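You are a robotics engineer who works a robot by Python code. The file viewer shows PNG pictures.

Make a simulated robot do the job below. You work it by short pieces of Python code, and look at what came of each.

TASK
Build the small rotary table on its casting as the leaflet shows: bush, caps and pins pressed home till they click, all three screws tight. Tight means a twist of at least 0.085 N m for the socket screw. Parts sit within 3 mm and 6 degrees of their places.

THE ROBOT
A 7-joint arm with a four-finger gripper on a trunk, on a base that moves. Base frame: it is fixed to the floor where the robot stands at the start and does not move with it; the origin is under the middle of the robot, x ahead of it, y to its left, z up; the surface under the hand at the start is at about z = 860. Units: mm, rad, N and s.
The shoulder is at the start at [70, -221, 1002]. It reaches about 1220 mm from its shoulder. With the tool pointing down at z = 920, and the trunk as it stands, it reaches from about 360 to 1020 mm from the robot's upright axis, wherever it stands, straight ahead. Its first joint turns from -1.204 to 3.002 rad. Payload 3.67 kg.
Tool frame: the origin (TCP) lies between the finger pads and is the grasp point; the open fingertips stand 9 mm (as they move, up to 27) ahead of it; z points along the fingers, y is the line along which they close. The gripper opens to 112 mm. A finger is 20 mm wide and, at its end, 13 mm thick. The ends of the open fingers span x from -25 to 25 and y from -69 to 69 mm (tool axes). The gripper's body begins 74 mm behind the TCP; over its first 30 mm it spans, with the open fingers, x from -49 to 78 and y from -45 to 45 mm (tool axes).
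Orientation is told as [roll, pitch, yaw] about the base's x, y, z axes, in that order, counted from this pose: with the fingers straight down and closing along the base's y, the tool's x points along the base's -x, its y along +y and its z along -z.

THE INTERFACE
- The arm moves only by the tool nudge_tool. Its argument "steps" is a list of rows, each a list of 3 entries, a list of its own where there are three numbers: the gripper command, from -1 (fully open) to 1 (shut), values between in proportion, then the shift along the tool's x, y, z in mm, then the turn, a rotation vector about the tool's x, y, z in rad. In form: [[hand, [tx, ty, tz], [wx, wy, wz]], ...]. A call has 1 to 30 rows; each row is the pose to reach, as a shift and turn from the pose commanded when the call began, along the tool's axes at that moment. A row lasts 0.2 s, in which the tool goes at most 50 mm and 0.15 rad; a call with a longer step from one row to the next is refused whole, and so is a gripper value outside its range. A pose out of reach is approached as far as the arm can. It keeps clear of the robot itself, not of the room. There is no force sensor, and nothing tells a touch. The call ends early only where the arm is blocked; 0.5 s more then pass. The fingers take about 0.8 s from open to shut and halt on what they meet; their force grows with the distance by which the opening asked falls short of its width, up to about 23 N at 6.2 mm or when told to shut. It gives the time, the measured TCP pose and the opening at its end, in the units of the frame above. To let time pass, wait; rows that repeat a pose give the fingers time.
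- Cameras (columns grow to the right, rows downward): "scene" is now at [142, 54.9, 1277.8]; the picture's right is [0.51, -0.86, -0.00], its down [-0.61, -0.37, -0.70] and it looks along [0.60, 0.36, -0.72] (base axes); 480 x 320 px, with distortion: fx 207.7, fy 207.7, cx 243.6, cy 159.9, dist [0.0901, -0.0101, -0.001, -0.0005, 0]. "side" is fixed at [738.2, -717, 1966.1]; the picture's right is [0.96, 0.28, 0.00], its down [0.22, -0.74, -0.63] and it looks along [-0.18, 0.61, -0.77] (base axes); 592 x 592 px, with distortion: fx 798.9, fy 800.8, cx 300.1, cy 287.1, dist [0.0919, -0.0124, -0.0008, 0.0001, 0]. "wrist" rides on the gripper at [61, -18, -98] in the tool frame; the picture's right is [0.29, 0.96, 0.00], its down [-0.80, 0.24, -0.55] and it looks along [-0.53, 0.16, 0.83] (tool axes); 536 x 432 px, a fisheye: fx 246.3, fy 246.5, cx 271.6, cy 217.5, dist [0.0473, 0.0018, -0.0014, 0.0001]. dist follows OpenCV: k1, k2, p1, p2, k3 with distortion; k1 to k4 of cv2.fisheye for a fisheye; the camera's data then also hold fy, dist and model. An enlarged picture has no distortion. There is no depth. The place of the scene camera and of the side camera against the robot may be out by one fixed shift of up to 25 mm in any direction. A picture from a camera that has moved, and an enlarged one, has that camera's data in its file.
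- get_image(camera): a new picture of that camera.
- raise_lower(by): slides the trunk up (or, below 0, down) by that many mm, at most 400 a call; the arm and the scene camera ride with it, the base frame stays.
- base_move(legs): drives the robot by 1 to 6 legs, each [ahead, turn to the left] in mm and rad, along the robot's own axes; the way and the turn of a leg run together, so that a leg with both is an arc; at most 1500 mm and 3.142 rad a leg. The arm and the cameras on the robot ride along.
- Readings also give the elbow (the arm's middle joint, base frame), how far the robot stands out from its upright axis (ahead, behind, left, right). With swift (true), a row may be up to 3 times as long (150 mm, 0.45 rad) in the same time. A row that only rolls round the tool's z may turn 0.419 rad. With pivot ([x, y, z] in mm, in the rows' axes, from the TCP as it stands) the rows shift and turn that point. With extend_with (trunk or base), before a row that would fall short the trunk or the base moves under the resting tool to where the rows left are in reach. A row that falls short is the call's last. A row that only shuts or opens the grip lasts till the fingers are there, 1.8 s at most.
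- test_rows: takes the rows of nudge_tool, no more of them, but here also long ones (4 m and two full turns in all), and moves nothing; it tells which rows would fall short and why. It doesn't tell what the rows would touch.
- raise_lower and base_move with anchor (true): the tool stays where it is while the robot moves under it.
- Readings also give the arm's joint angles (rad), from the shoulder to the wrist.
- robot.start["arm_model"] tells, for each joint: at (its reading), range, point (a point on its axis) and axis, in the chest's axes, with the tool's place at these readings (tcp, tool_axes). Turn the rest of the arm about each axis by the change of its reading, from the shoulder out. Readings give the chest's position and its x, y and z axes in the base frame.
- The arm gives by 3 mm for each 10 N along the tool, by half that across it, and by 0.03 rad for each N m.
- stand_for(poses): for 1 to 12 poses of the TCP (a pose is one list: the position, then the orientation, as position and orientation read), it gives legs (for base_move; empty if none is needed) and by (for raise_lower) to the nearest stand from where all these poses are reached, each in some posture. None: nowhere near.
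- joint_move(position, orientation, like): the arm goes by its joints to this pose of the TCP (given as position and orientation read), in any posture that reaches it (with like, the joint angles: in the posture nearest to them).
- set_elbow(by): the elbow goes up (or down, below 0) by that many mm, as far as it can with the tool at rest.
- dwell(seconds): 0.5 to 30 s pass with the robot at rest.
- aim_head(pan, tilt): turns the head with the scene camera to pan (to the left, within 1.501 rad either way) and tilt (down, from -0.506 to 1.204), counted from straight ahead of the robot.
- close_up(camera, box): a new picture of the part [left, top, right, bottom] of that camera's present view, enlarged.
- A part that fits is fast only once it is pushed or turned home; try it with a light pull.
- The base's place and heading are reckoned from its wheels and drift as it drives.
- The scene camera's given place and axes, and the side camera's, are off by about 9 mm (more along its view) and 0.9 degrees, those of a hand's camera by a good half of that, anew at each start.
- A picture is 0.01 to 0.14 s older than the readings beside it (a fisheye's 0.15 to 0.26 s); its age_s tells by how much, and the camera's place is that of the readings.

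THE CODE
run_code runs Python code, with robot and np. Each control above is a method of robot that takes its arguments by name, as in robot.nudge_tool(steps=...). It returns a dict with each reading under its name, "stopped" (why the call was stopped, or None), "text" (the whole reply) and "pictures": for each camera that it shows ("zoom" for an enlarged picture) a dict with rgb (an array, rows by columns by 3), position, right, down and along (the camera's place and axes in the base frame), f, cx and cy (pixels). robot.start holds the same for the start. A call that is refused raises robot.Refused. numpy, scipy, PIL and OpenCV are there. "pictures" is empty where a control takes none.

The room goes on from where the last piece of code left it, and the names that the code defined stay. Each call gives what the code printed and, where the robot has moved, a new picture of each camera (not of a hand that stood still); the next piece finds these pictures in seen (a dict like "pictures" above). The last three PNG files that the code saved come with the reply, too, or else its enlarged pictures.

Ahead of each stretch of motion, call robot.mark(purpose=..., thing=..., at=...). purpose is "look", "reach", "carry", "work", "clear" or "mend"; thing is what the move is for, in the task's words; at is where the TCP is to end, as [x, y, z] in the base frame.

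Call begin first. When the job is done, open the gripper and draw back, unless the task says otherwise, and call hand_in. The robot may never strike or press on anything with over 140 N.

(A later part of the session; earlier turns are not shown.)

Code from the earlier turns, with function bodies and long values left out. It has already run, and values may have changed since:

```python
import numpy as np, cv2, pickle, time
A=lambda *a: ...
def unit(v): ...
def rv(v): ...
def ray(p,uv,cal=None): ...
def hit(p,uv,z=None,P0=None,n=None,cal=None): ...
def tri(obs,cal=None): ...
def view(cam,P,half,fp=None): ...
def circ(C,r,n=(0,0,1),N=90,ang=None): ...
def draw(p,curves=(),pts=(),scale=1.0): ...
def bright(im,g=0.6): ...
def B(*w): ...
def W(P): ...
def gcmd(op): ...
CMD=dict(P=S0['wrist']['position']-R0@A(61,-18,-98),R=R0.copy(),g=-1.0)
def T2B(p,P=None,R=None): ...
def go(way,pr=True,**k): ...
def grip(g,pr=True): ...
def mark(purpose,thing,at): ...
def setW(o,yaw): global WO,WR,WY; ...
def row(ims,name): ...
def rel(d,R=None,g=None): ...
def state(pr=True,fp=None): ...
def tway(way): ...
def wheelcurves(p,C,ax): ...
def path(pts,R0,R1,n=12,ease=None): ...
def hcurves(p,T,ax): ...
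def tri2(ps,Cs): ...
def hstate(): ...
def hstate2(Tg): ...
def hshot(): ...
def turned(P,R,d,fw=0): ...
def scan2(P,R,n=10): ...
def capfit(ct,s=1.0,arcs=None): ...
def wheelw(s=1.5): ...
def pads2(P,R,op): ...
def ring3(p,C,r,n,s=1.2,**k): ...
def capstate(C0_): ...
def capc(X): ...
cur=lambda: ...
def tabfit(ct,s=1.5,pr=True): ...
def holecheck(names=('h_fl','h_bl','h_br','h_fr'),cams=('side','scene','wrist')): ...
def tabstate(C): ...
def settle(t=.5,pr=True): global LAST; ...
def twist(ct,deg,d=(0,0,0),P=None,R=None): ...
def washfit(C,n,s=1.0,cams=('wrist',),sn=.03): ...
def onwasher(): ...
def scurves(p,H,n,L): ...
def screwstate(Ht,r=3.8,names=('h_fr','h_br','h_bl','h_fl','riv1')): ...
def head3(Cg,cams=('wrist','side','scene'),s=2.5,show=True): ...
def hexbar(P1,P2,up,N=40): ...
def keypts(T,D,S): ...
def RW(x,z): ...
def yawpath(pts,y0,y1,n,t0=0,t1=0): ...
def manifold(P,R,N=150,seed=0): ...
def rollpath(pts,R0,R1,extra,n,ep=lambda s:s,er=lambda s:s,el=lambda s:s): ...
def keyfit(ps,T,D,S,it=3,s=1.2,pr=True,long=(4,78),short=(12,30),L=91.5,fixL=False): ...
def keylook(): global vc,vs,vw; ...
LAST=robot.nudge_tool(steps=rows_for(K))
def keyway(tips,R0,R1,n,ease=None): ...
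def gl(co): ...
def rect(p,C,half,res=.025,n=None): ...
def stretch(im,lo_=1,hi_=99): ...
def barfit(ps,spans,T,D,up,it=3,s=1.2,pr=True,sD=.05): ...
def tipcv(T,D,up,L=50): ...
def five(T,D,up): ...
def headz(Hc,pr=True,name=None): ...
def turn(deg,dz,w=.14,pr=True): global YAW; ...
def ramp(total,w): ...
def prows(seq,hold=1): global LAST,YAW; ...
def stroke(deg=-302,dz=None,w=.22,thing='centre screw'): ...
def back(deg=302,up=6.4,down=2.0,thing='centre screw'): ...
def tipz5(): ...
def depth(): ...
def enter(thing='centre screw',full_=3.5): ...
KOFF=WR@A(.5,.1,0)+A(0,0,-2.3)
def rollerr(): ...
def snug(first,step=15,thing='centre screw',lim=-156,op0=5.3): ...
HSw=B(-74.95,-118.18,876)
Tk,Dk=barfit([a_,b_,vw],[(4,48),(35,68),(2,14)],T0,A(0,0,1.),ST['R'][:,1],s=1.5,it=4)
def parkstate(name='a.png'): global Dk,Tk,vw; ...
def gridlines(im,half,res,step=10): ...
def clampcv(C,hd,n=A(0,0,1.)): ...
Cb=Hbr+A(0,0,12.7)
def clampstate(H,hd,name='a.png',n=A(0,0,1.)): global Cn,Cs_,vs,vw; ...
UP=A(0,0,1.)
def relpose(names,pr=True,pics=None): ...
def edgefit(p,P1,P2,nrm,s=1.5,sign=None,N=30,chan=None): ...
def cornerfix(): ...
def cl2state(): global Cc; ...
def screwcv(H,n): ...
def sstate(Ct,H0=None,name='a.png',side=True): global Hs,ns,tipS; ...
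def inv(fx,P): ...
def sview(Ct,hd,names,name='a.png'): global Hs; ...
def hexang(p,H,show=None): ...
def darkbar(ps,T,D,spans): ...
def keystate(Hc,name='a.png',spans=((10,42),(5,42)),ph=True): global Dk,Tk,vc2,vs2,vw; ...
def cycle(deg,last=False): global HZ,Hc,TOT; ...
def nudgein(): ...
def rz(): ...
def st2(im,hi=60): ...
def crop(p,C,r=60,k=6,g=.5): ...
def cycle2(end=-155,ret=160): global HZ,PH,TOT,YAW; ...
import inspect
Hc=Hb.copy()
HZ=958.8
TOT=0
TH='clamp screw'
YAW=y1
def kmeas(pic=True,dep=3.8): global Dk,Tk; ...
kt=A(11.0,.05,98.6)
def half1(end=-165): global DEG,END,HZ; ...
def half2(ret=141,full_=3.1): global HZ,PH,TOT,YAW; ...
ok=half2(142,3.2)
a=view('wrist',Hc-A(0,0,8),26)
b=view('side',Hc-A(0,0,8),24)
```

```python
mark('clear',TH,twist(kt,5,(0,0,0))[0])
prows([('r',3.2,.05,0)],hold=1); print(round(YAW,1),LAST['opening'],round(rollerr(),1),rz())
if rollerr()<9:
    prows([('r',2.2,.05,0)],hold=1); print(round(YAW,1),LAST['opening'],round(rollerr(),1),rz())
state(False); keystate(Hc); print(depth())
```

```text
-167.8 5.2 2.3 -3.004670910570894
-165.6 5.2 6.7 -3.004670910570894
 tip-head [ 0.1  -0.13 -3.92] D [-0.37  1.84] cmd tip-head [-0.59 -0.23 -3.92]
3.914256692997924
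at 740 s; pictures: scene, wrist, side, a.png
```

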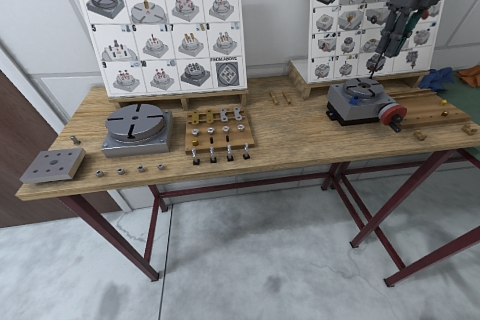

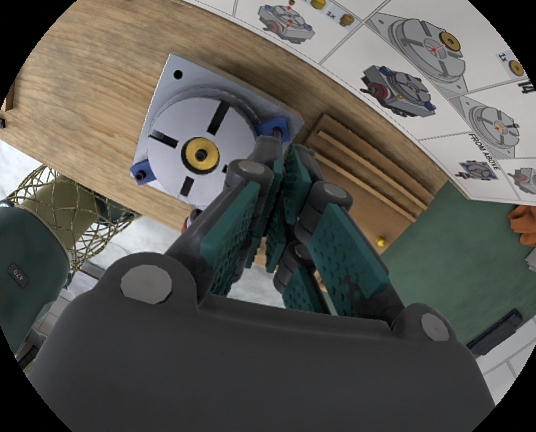

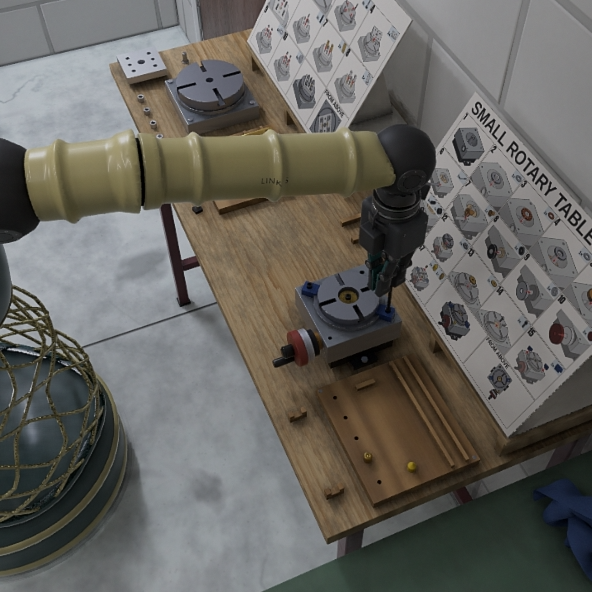

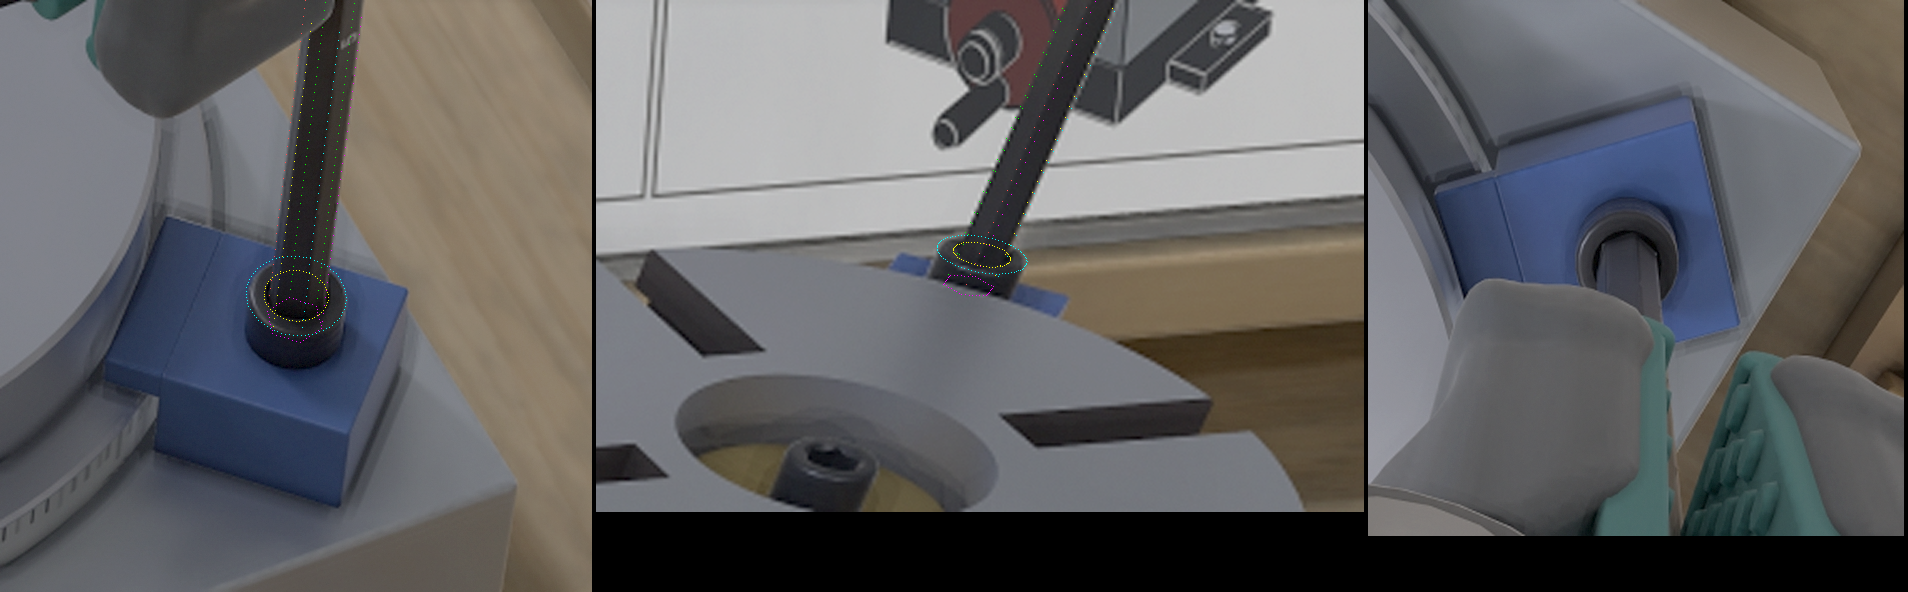

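```python
mark('clear',TH,CMD['P']+A(0,0,14))
prows([('z',5,3),('z',9,2)]); settle(pr=False); print(LAST['opening'],rollerr(),rz())
keystate(Hc); print('five',tipz5(),'model',W(Tk)[2])
ims=[]; vs=view('side',Hc,7); print('socket',hexang(vs,Hc,ims))
# cradles and tray front, for the regrip
a=view('side',B(-110,-140,875),75); b=view('scene',B(-110,-140,875),90)
cv=[circ(HSw,3.27,UP,40)]
row([draw(dict(a,rgb=bright(a['rgb'],.7)),cv),draw(b,cv,scale=1.6)],'b.png')
```

```text
5.2 6.656520762265622 -1.4046709105709851
 tip-head [-0.59 -0.04  9.93] D [3.12 7.91] cmd tip-head [-0.59 -0.23  9.93]
five 964.8861935727231 model 964.6340944230587
socket 18.0
at 742 s; pictures: scene, wrist, side, a.png, b.png
```

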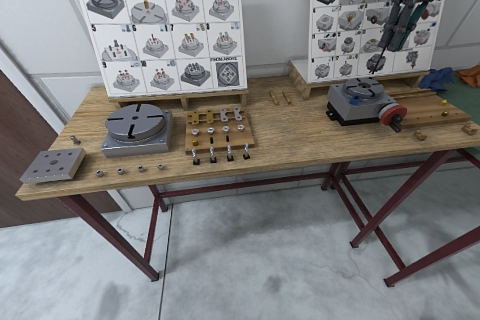

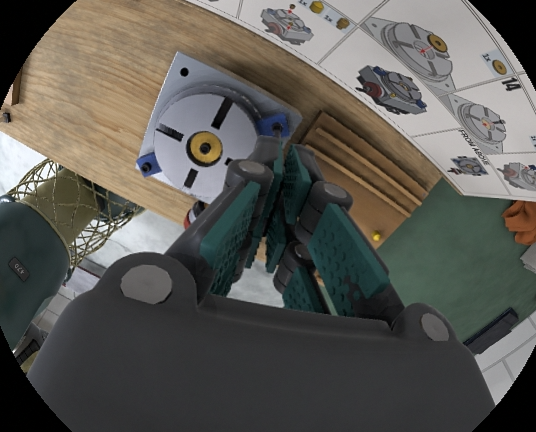

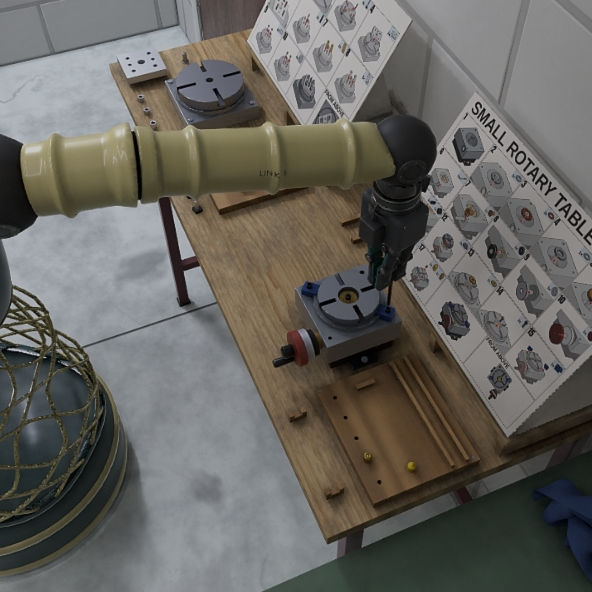

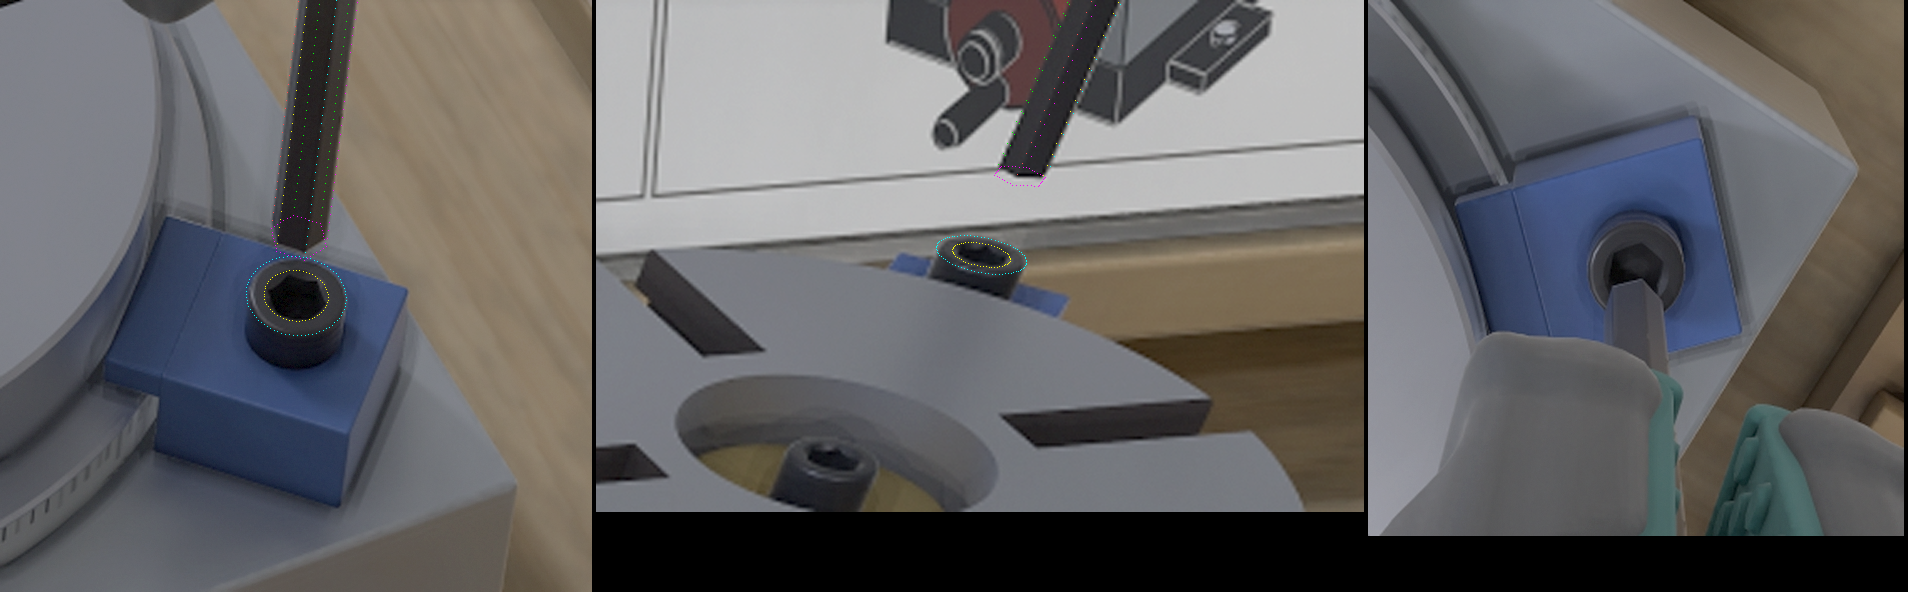

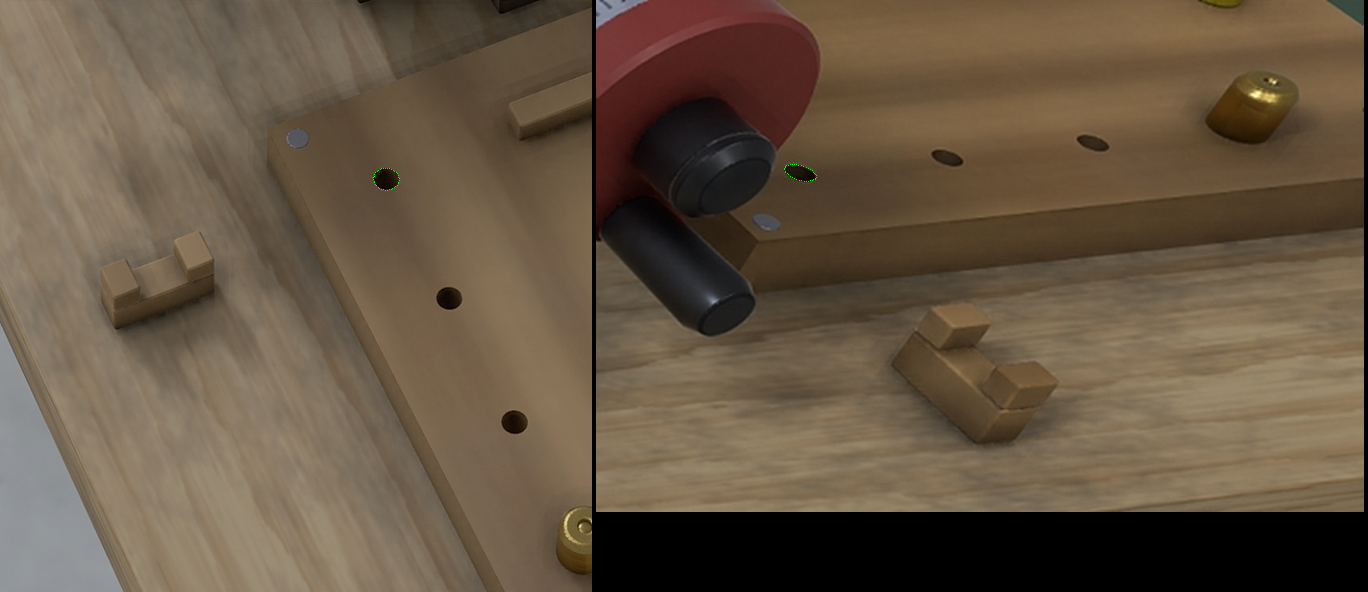

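```python
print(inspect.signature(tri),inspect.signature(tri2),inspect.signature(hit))
def tr(pa,ua,pb,ub):
    c1,d1=ray(pa,A([ua],dtype=float) if False else np.array([ua],float)); c2,d2=ray(pb,np.array([ub],float))
    d1=np.ravel(d1); d2=np.ravel(d2); t=np.linalg.lstsq(np.c_[d1,-d2],c2-c1,rcond=None)[0]
    P1=c1+t[0]*d1;P2=c2+t[1]*d2; return (P1+P2)/2,np.linalg.norm(P1-P2)
for ua,ub in (((119,277),(265,237.5)),((193,250),(223,200)),((386,179),(127.5,107.5))):
    P,e=tr(a,ua,b,ub); print(W(P),e)
T0=T2B(kt,CMD['P']+KOFF,CMD['R']); print(W(T0))
T3=HSw+A(0,0,4.0)+WR@A(-.5,-.1,0)
pts=[T0,B(20,-63,968),B(-25,-90,958),B(-66,-113,915),T3+A(0,0,12),T3]
wayK=[(P-KOFF-R@kt,R) for P,R in yawpath(pts,YAW,90,40)]
print(tway(wayK[1::2]))
```

```text
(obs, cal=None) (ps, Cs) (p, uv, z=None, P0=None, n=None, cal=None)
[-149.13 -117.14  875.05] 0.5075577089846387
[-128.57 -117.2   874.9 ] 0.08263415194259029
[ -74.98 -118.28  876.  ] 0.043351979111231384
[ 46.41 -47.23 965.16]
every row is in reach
at 742 s; pictures: scene, wrist, side
```

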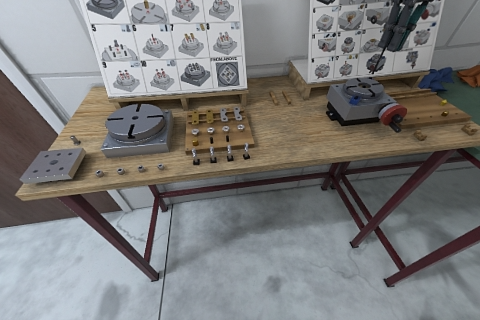

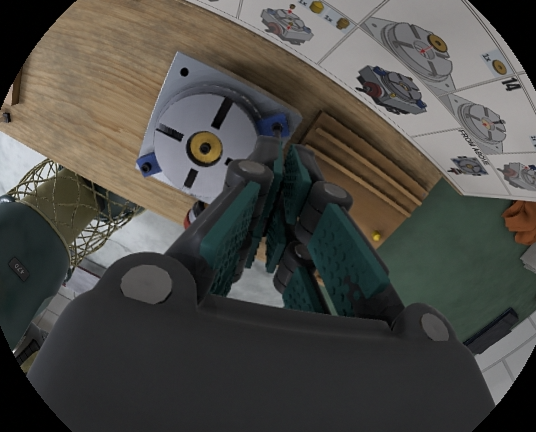

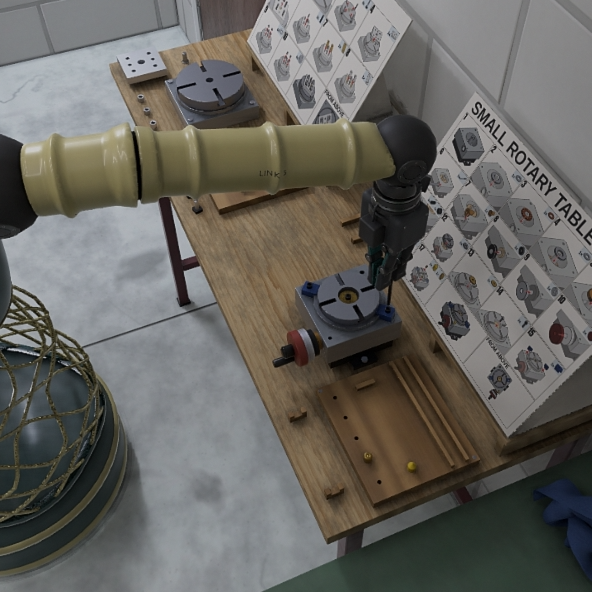

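```python
mark('carry','hex key',wayK[-1][0])
go(wayK,v=25,w=.145,pr=False); YAW=90; settle(); parkstate()
```

```text
TCP W [ -76.13 -105.96  978.91] true-cmd [-0.23  1.42 -1.99] read-cmd [ 0.38  1.83 -3.14] mrad [ 2.09  1.16 -3.35] open 5.2 q [ 2.03  0.43  1.23  1.37 -1.14 -1.53 -1.4 ] t 750.4
 tip-hole [0.05 0.26 4.  ] D [-3.15  1.37] ST z 880.2854302543235
at 750 s; pictures: scene, wrist, side, a.png
```

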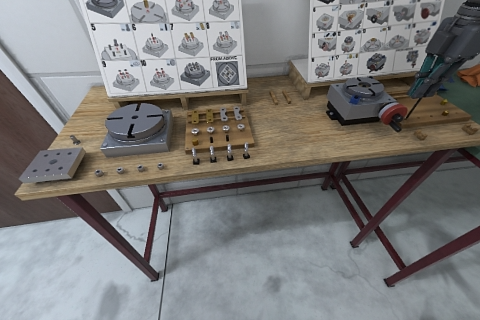

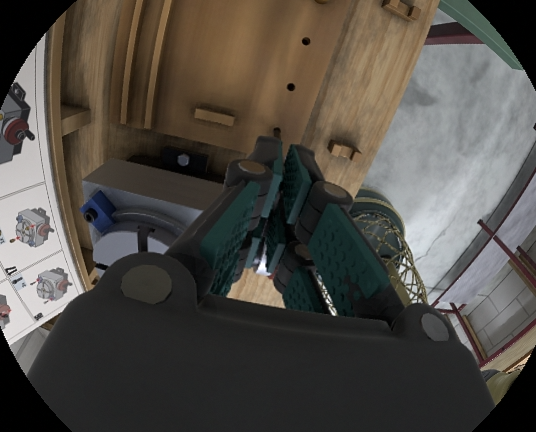

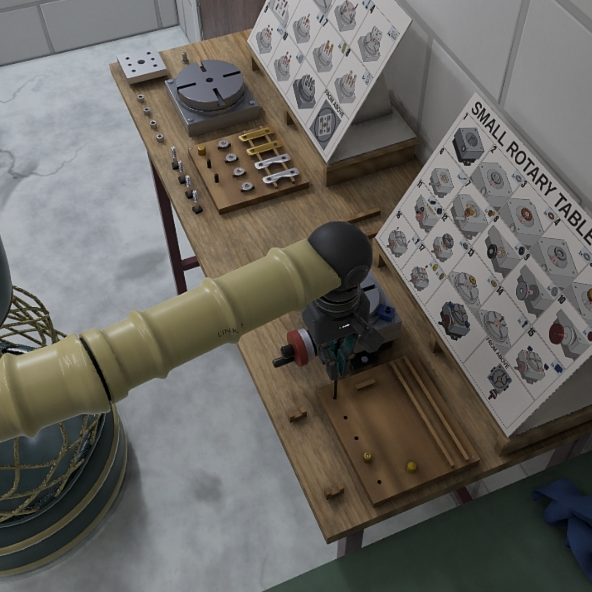

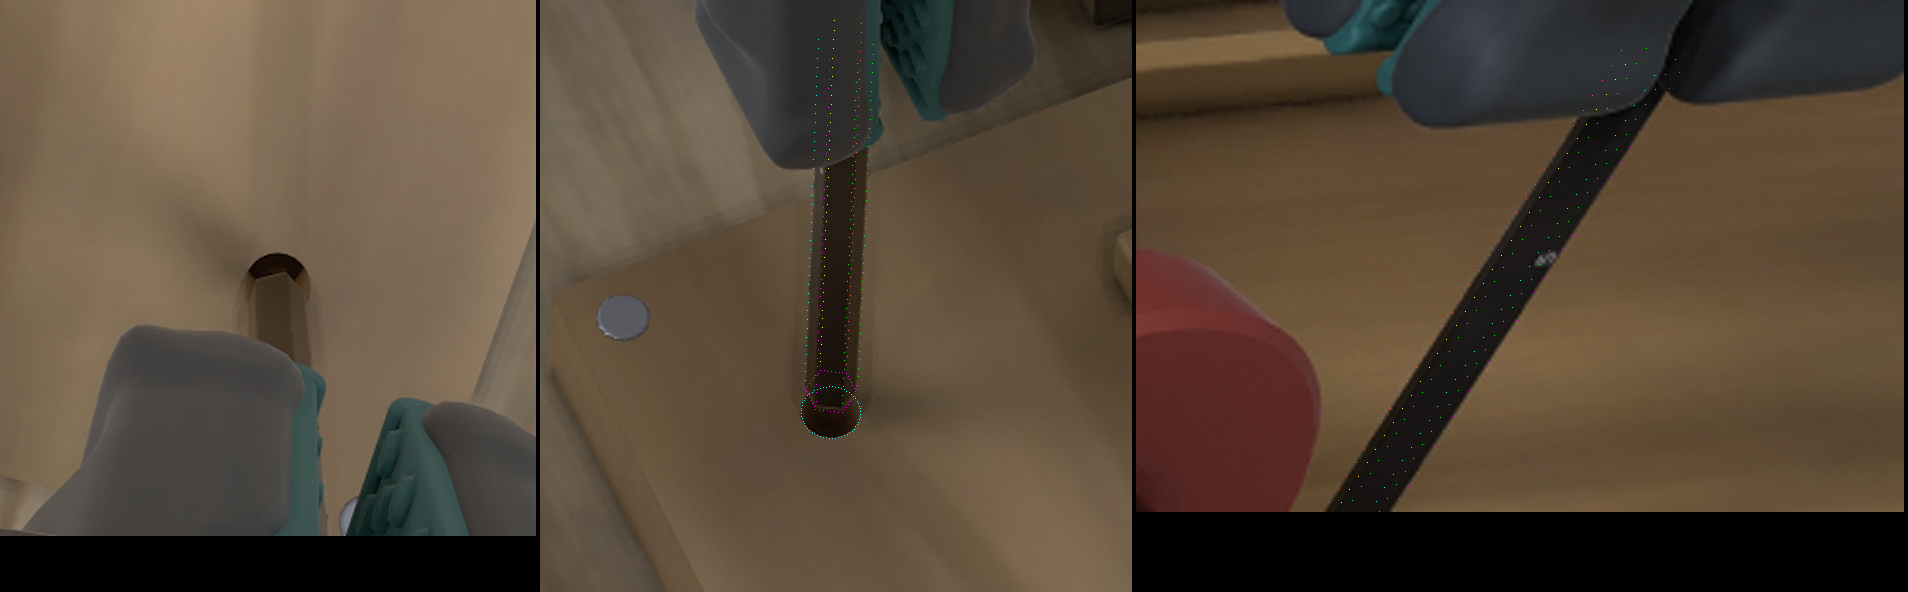

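```python
mark('carry','hex key',CMD['P']+A(0,0,-18))
go([rel([0,-.2,-3]),rel([0,-.2,-6.8])],v=1.5,pr=False); settle(); parkstate(); print(rz())
```

```text
TCP W [ -76.8  -107.87  973.59] true-cmd [-0.9  -0.29 -0.51] read-cmd [-0.56 -0.83 -0.74] mrad [-2.71  0.02 -1.26] open 5.2 q [ 2.01  0.44  1.24  1.38 -1.16 -1.53 -1.4 ] t 752.2
 tip-hole [-0.69 -0.96 -2.8 ] D [-0.18  2.24] ST z 875.024623688005
-0.740725689389933
at 752 s; pictures: scene, wrist, side, a.png
```

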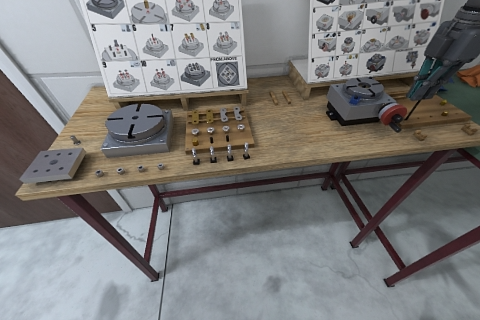

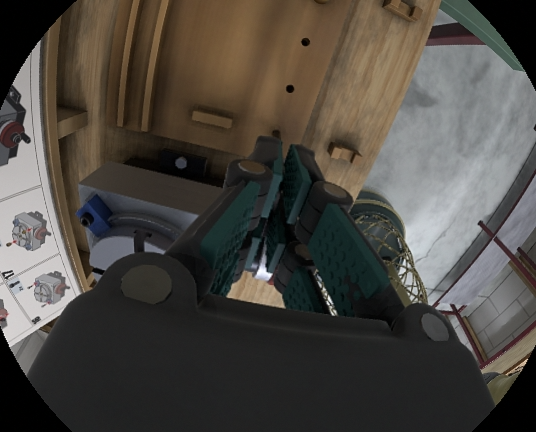

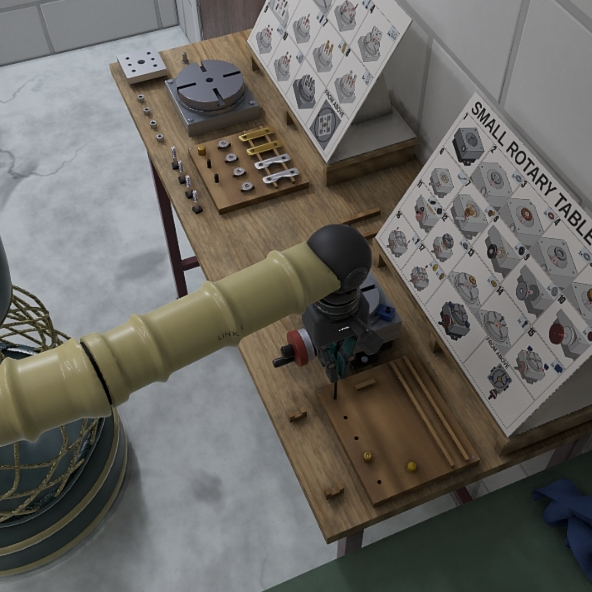

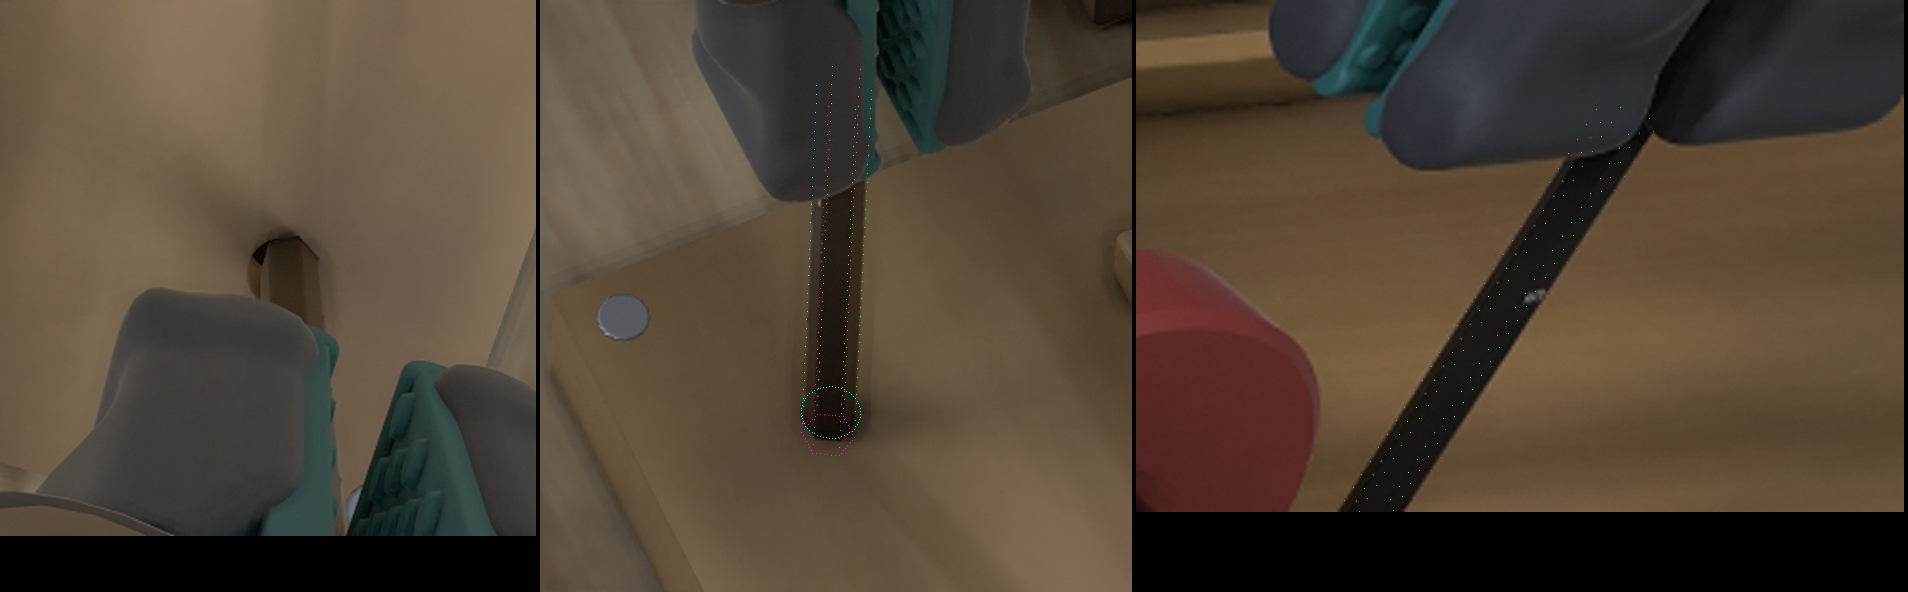

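```python
mark('mend','hex key',CMD['P']+WR@A(.7,.9,0))
go([rel([.2,.2,1.9]),rel([.7,.9,2.0]),rel([.7,.9,.5])],v=.7,pr=False); settle(); parkstate(); print(rz())
```

```text
TCP W [ -74.9  -104.92  973.47] true-cmd [ 0.3   1.76 -1.13] read-cmd [ 0.06 -0.61 -2.24] mrad [-1.64  0.83 -4.13] open 5.2 q [ 2.01  0.44  1.24  1.38 -1.16 -1.53 -1.4 ] t 754.4
 tip-hole [ 0.33  0.37 -2.3 ] D [-2.24  8.61] ST z 874.8923760009955
-2.240725689389933
at 754 s; pictures: scene, wrist, side, a.png
```

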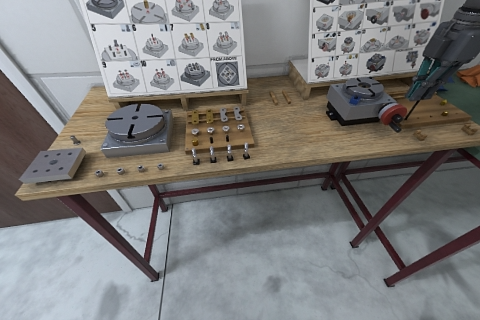

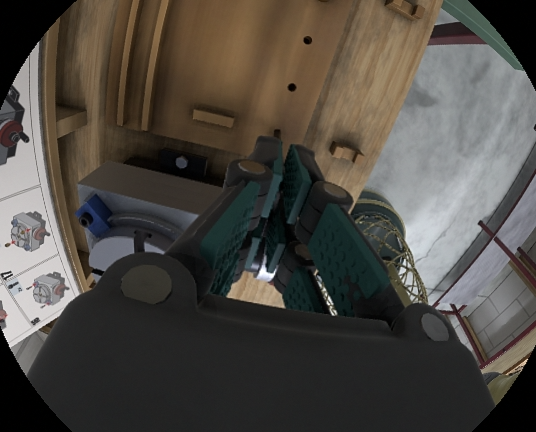

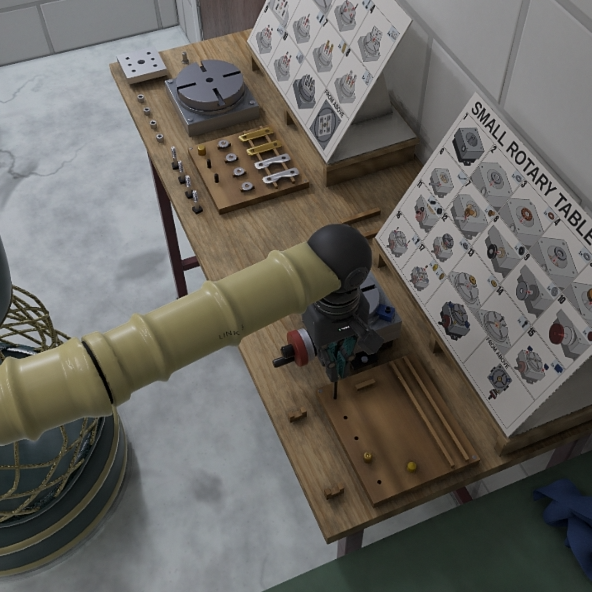

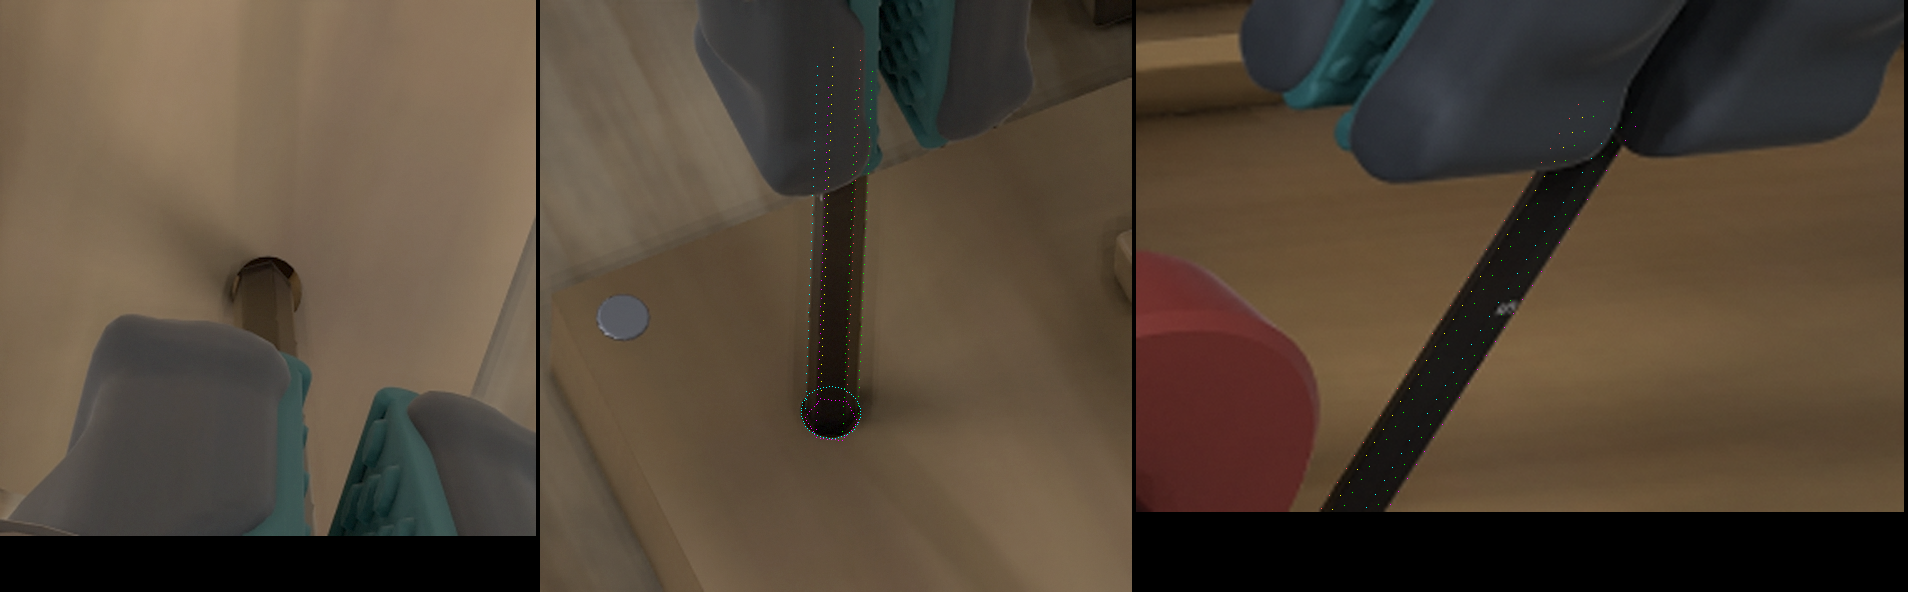

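```python
mark('carry','hex key',CMD['P']+A(0,0,-12))
go([rel([-.1,-.15,-3.0])],v=1.0,pr=False); state(); print(rz())
if rz()<-1.5:
    go([rel([0,0,-9.0])],v=3,pr=False)
settle(); parkstate(); print(rz())
```

```text
TCP W [ -74.66 -106.77  968.96] true-cmd [ 0.64  0.06 -2.64] read-cmd [ 1.13  0.55 -1.74] mrad [-0.16  0.33 -2.07] open 5.2 q [ 2.01  0.44  1.24  1.38 -1.16 -1.52 -1.4 ] t 755.5
-1.740725689389933
TCP W [ -74.27 -106.28  959.66] true-cmd [ 1.03  0.55 -2.94] read-cmd [ 2.05 -0.22 -1.84] mrad [ 0.11 -0.57 -3.  ] open 5.2 q [ 2.    0.44  1.23  1.39 -1.16 -1.51 -1.39] t 757.4
 tip-hole [  0.68   0.07 -14.3 ] D [-0.25  8.05] ST z 861.0545710055504
-1.8407256893899557
at 757 s; pictures: scene, wrist, side, a.png
```

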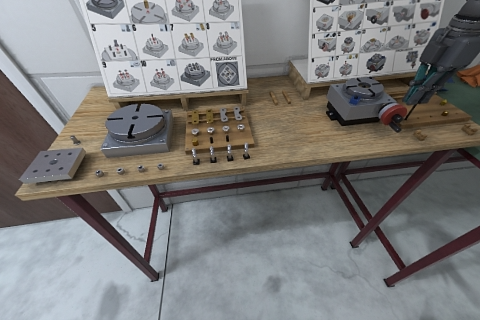

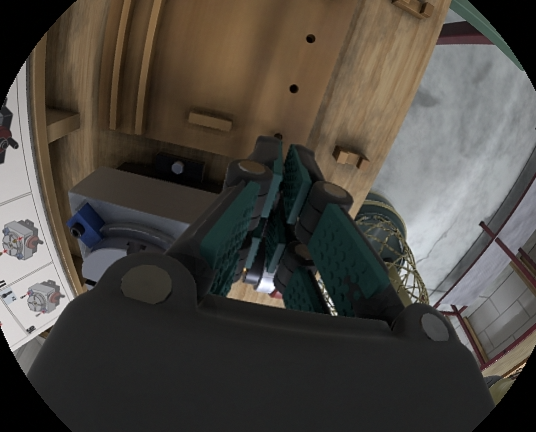

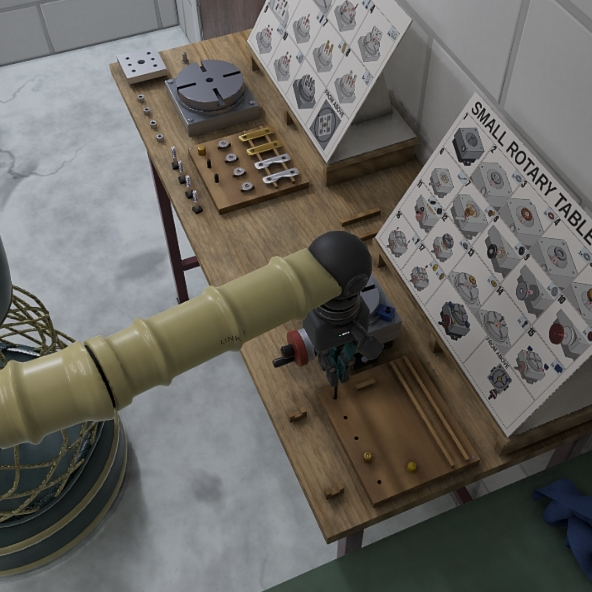

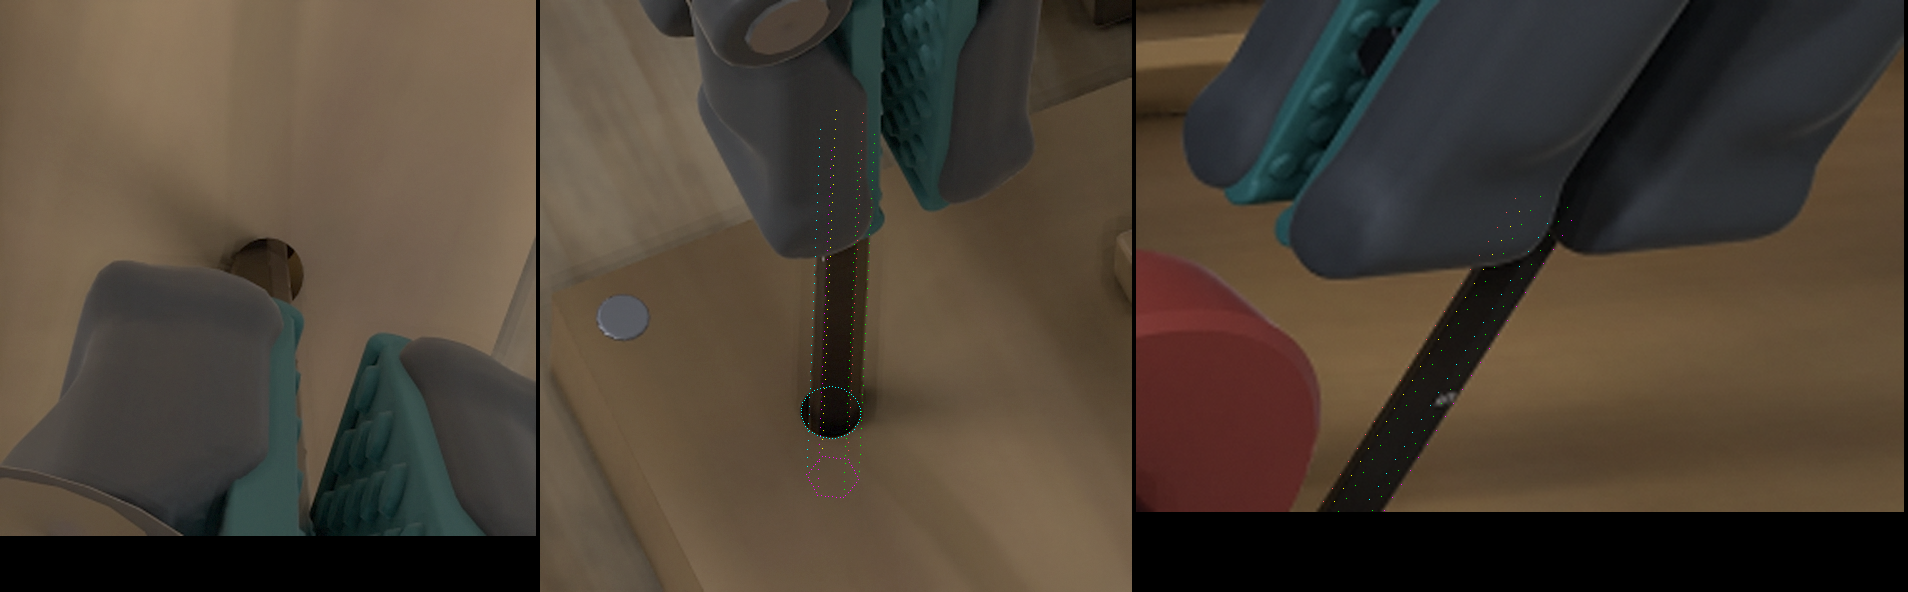

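```python
RL=np.c_[UP,-WR[:,1],WR[:,0]]; RL=np.c_[WR[:,2],-WR[:,1],WR[:,0]]
print(RL.T@WR, np.linalg.det(RL))
def boxes(op):
    h=op/2
    return [((-25,25),(h,h+13),(-10,27)),((-25,25),(-h-13,-h),(-10,27)),((-25,25),(-h-24,h+24),(-74,-10)),((-49,49),(-45,45),(-170,-74)),((40,88),(-45,20),(-130,-86))]
def clear(P,R,op,obs):
    q=(obs-P)@R; out=[]
    for bx in boxes(op):
        lo=A([b[0] for b in bx]); hi=A([b[1] for b in bx]); d=np.linalg.norm(np.maximum(np.maximum(lo-q,q-hi),0),axis=1); out.append(d.min())
    return min(out)
an=np.radians(np.arange(0,360,10))
OBS={}
OBS['wheel']=A([B(x,-37+33*np.cos(a),921+33*np.sin(a)) for a in an for x in(-97,-111)]+[B(x,-37+5*np.cos(a),900+5*np.sin(a)) for a in an for x in(-125,-145)]+[B(-128,-37+10*np.cos(a),921+10*np.sin(a)) for a in an])
OBS['cast']=A([B(x,y,936) for x in np.linspace(-65,65,27) for y in np.linspace(-65,65,27)]+[B(r*np.cos(a),r*np.sin(a),958) for a in an for r in(20,35,49)]+[B(sx*47+dx,-sx*47+dy,949) for sx in(1,-1) for dx in(-14,0,14) for dy in(-14,0,14)]+[B(47,-47,955),B(-47,47,955)])
OBS['bench']=A([B(x,y,860) for x in np.arange(-175.5,-60,4) for y in np.arange(-300,150,4)]+[B(x,y,876) for x in np.arange(-100,-40,4) for y in np.arange(-290,-95,4)]+[B(x,y,876) for x in np.arange(-154,-123,3) for y in(-121,-113,-255,-247)])
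OBS['key']=A([B(-75,-118+.12*s,862+s) for s in range(14,95,3)]+[B(-75,-107+s,954-.12*s) for s in range(0,35,3)])
def chk(way,op,names):
    for n in names: 
        d=[clear(w[0],w[1],op,OBS[n]) for w in way]; print(n,np.round(min(d),1),'at',int(np.argmin(d)),end=' | ')
    print()
P0=CMD['P']+A(0,0,36)
wayL=path([P0,B(-105,-118,1000),B(-142,-126,960),B(-140,-118,925),B(-128,-116,919)],CMD['R'],RL,n=20)
chk(wayL,22,['wheel','cast','bench','key'])
print(tway([(P0,CMD['R'])]+wayL+[(B(-92,-116,919),RL)]))
```

```text
(x, z)
[[ 0.  0.  1.]
 [-0. -1.  0.]
 [ 1.  0.  0.]] 1.0
wheel 22.0 at 19 | cast 40.6 at 0 | bench 18.0 at 19 | key 17.6 at 6 | 
every row is in reach
at 757 s; pictures: scene, wrist, side
```

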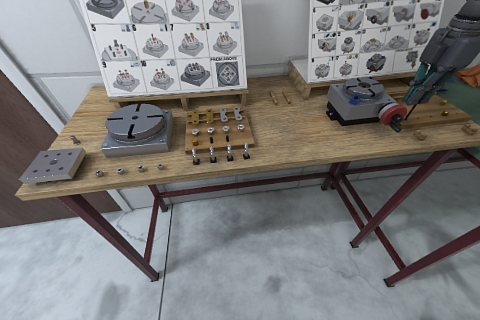

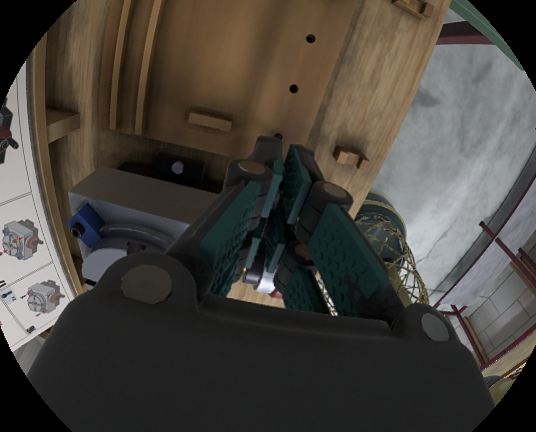

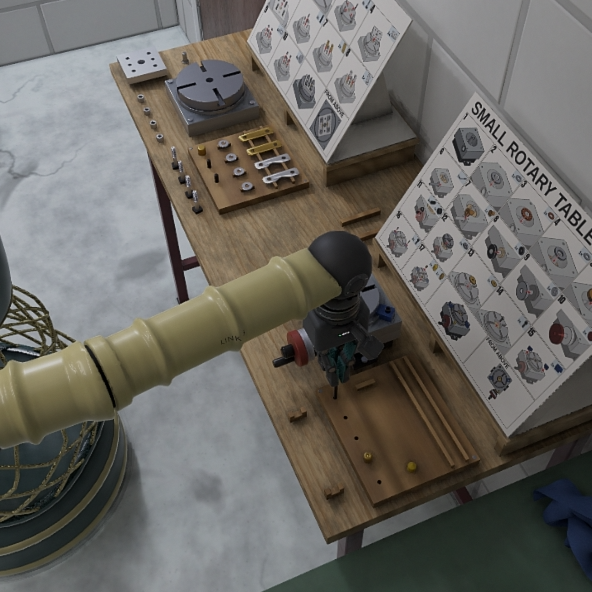

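```python
mark('clear','hex key',P0)
grip(gcmd(22),pr=False)
go([(P0,CMD['R'])],v=12,pr=False)
a=view('side',HSw+A(0,0,40),60); b=view('scene',HSw+A(0,0,40),70)
row([bright(a['rgb'],.7),bright(b['rgb'],.8)],'a.png')
```

```text
at 760 s; pictures: scene, wrist, side, a.png
```

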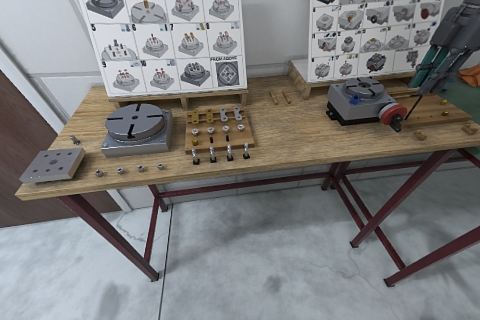

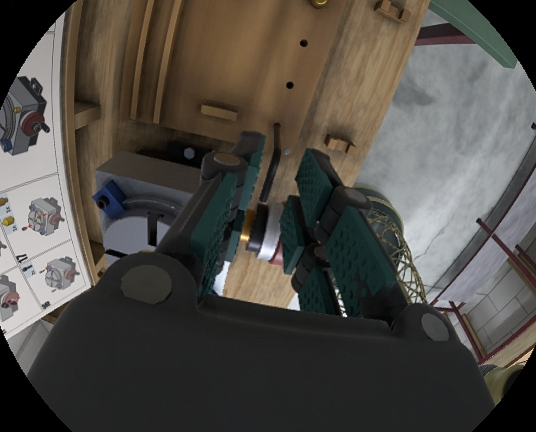

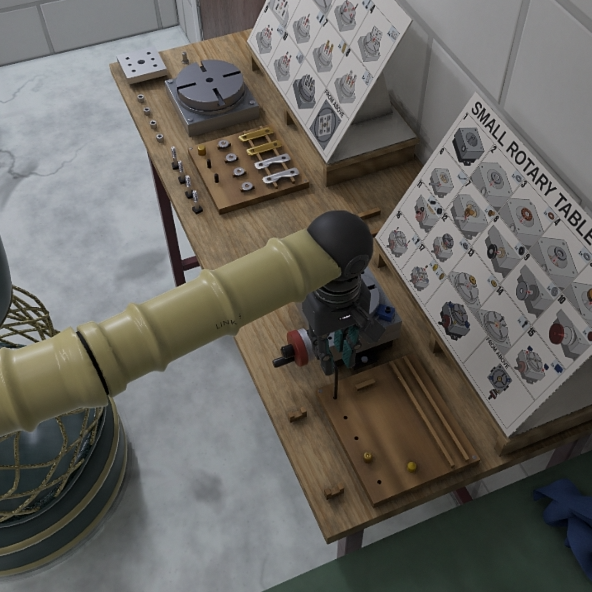

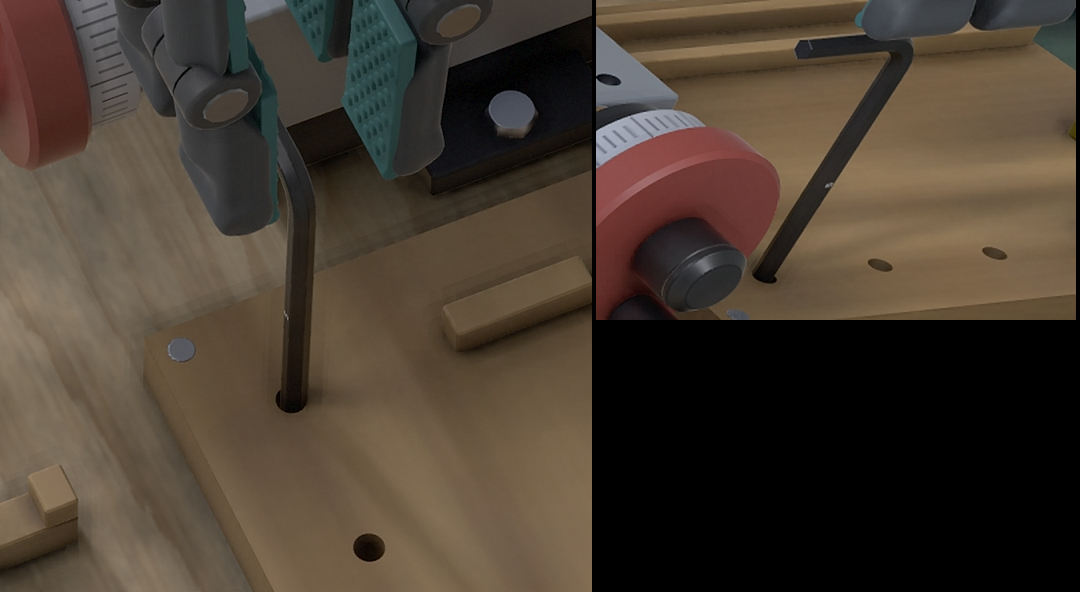

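```python
Tq,Dq,Sq=keyfit([view('side',HSw+A(0,0,45),60),view('scene',HSw+A(0,0,45),70)],HSw+A(0,0,-14),unit(WR@A(0,.06,1)),unit(WR@A(0,1,-.06)),s=2.5,it=4,long=(20,78))
print(tway(wayL))
mark('reach','hex key',wayL[-1][0])
go(wayL,v=25,w=.14,pr=False); settle()
```

```text
tip [ -74.19 -117.79  862.29] D [ -0.05   0.49 100.  ] S [ 1.56 99.99 -0.49] inl 0.78
every row is in reach
TCP W [-128.07 -114.38  916.8 ] true-cmd [-0.07  1.62 -2.2 ] read-cmd [-0.16 -0.04 -2.44] mrad [ 1.4   4.41 -3.53] open 21.8 q [ 0.97  0.94  2.13  2.05 -2.83 -0.36 -2.2 ] t 765.2
at 765 s; pictures: scene, wrist, side, 4368_zoom.png, 4370_zoom.png
```

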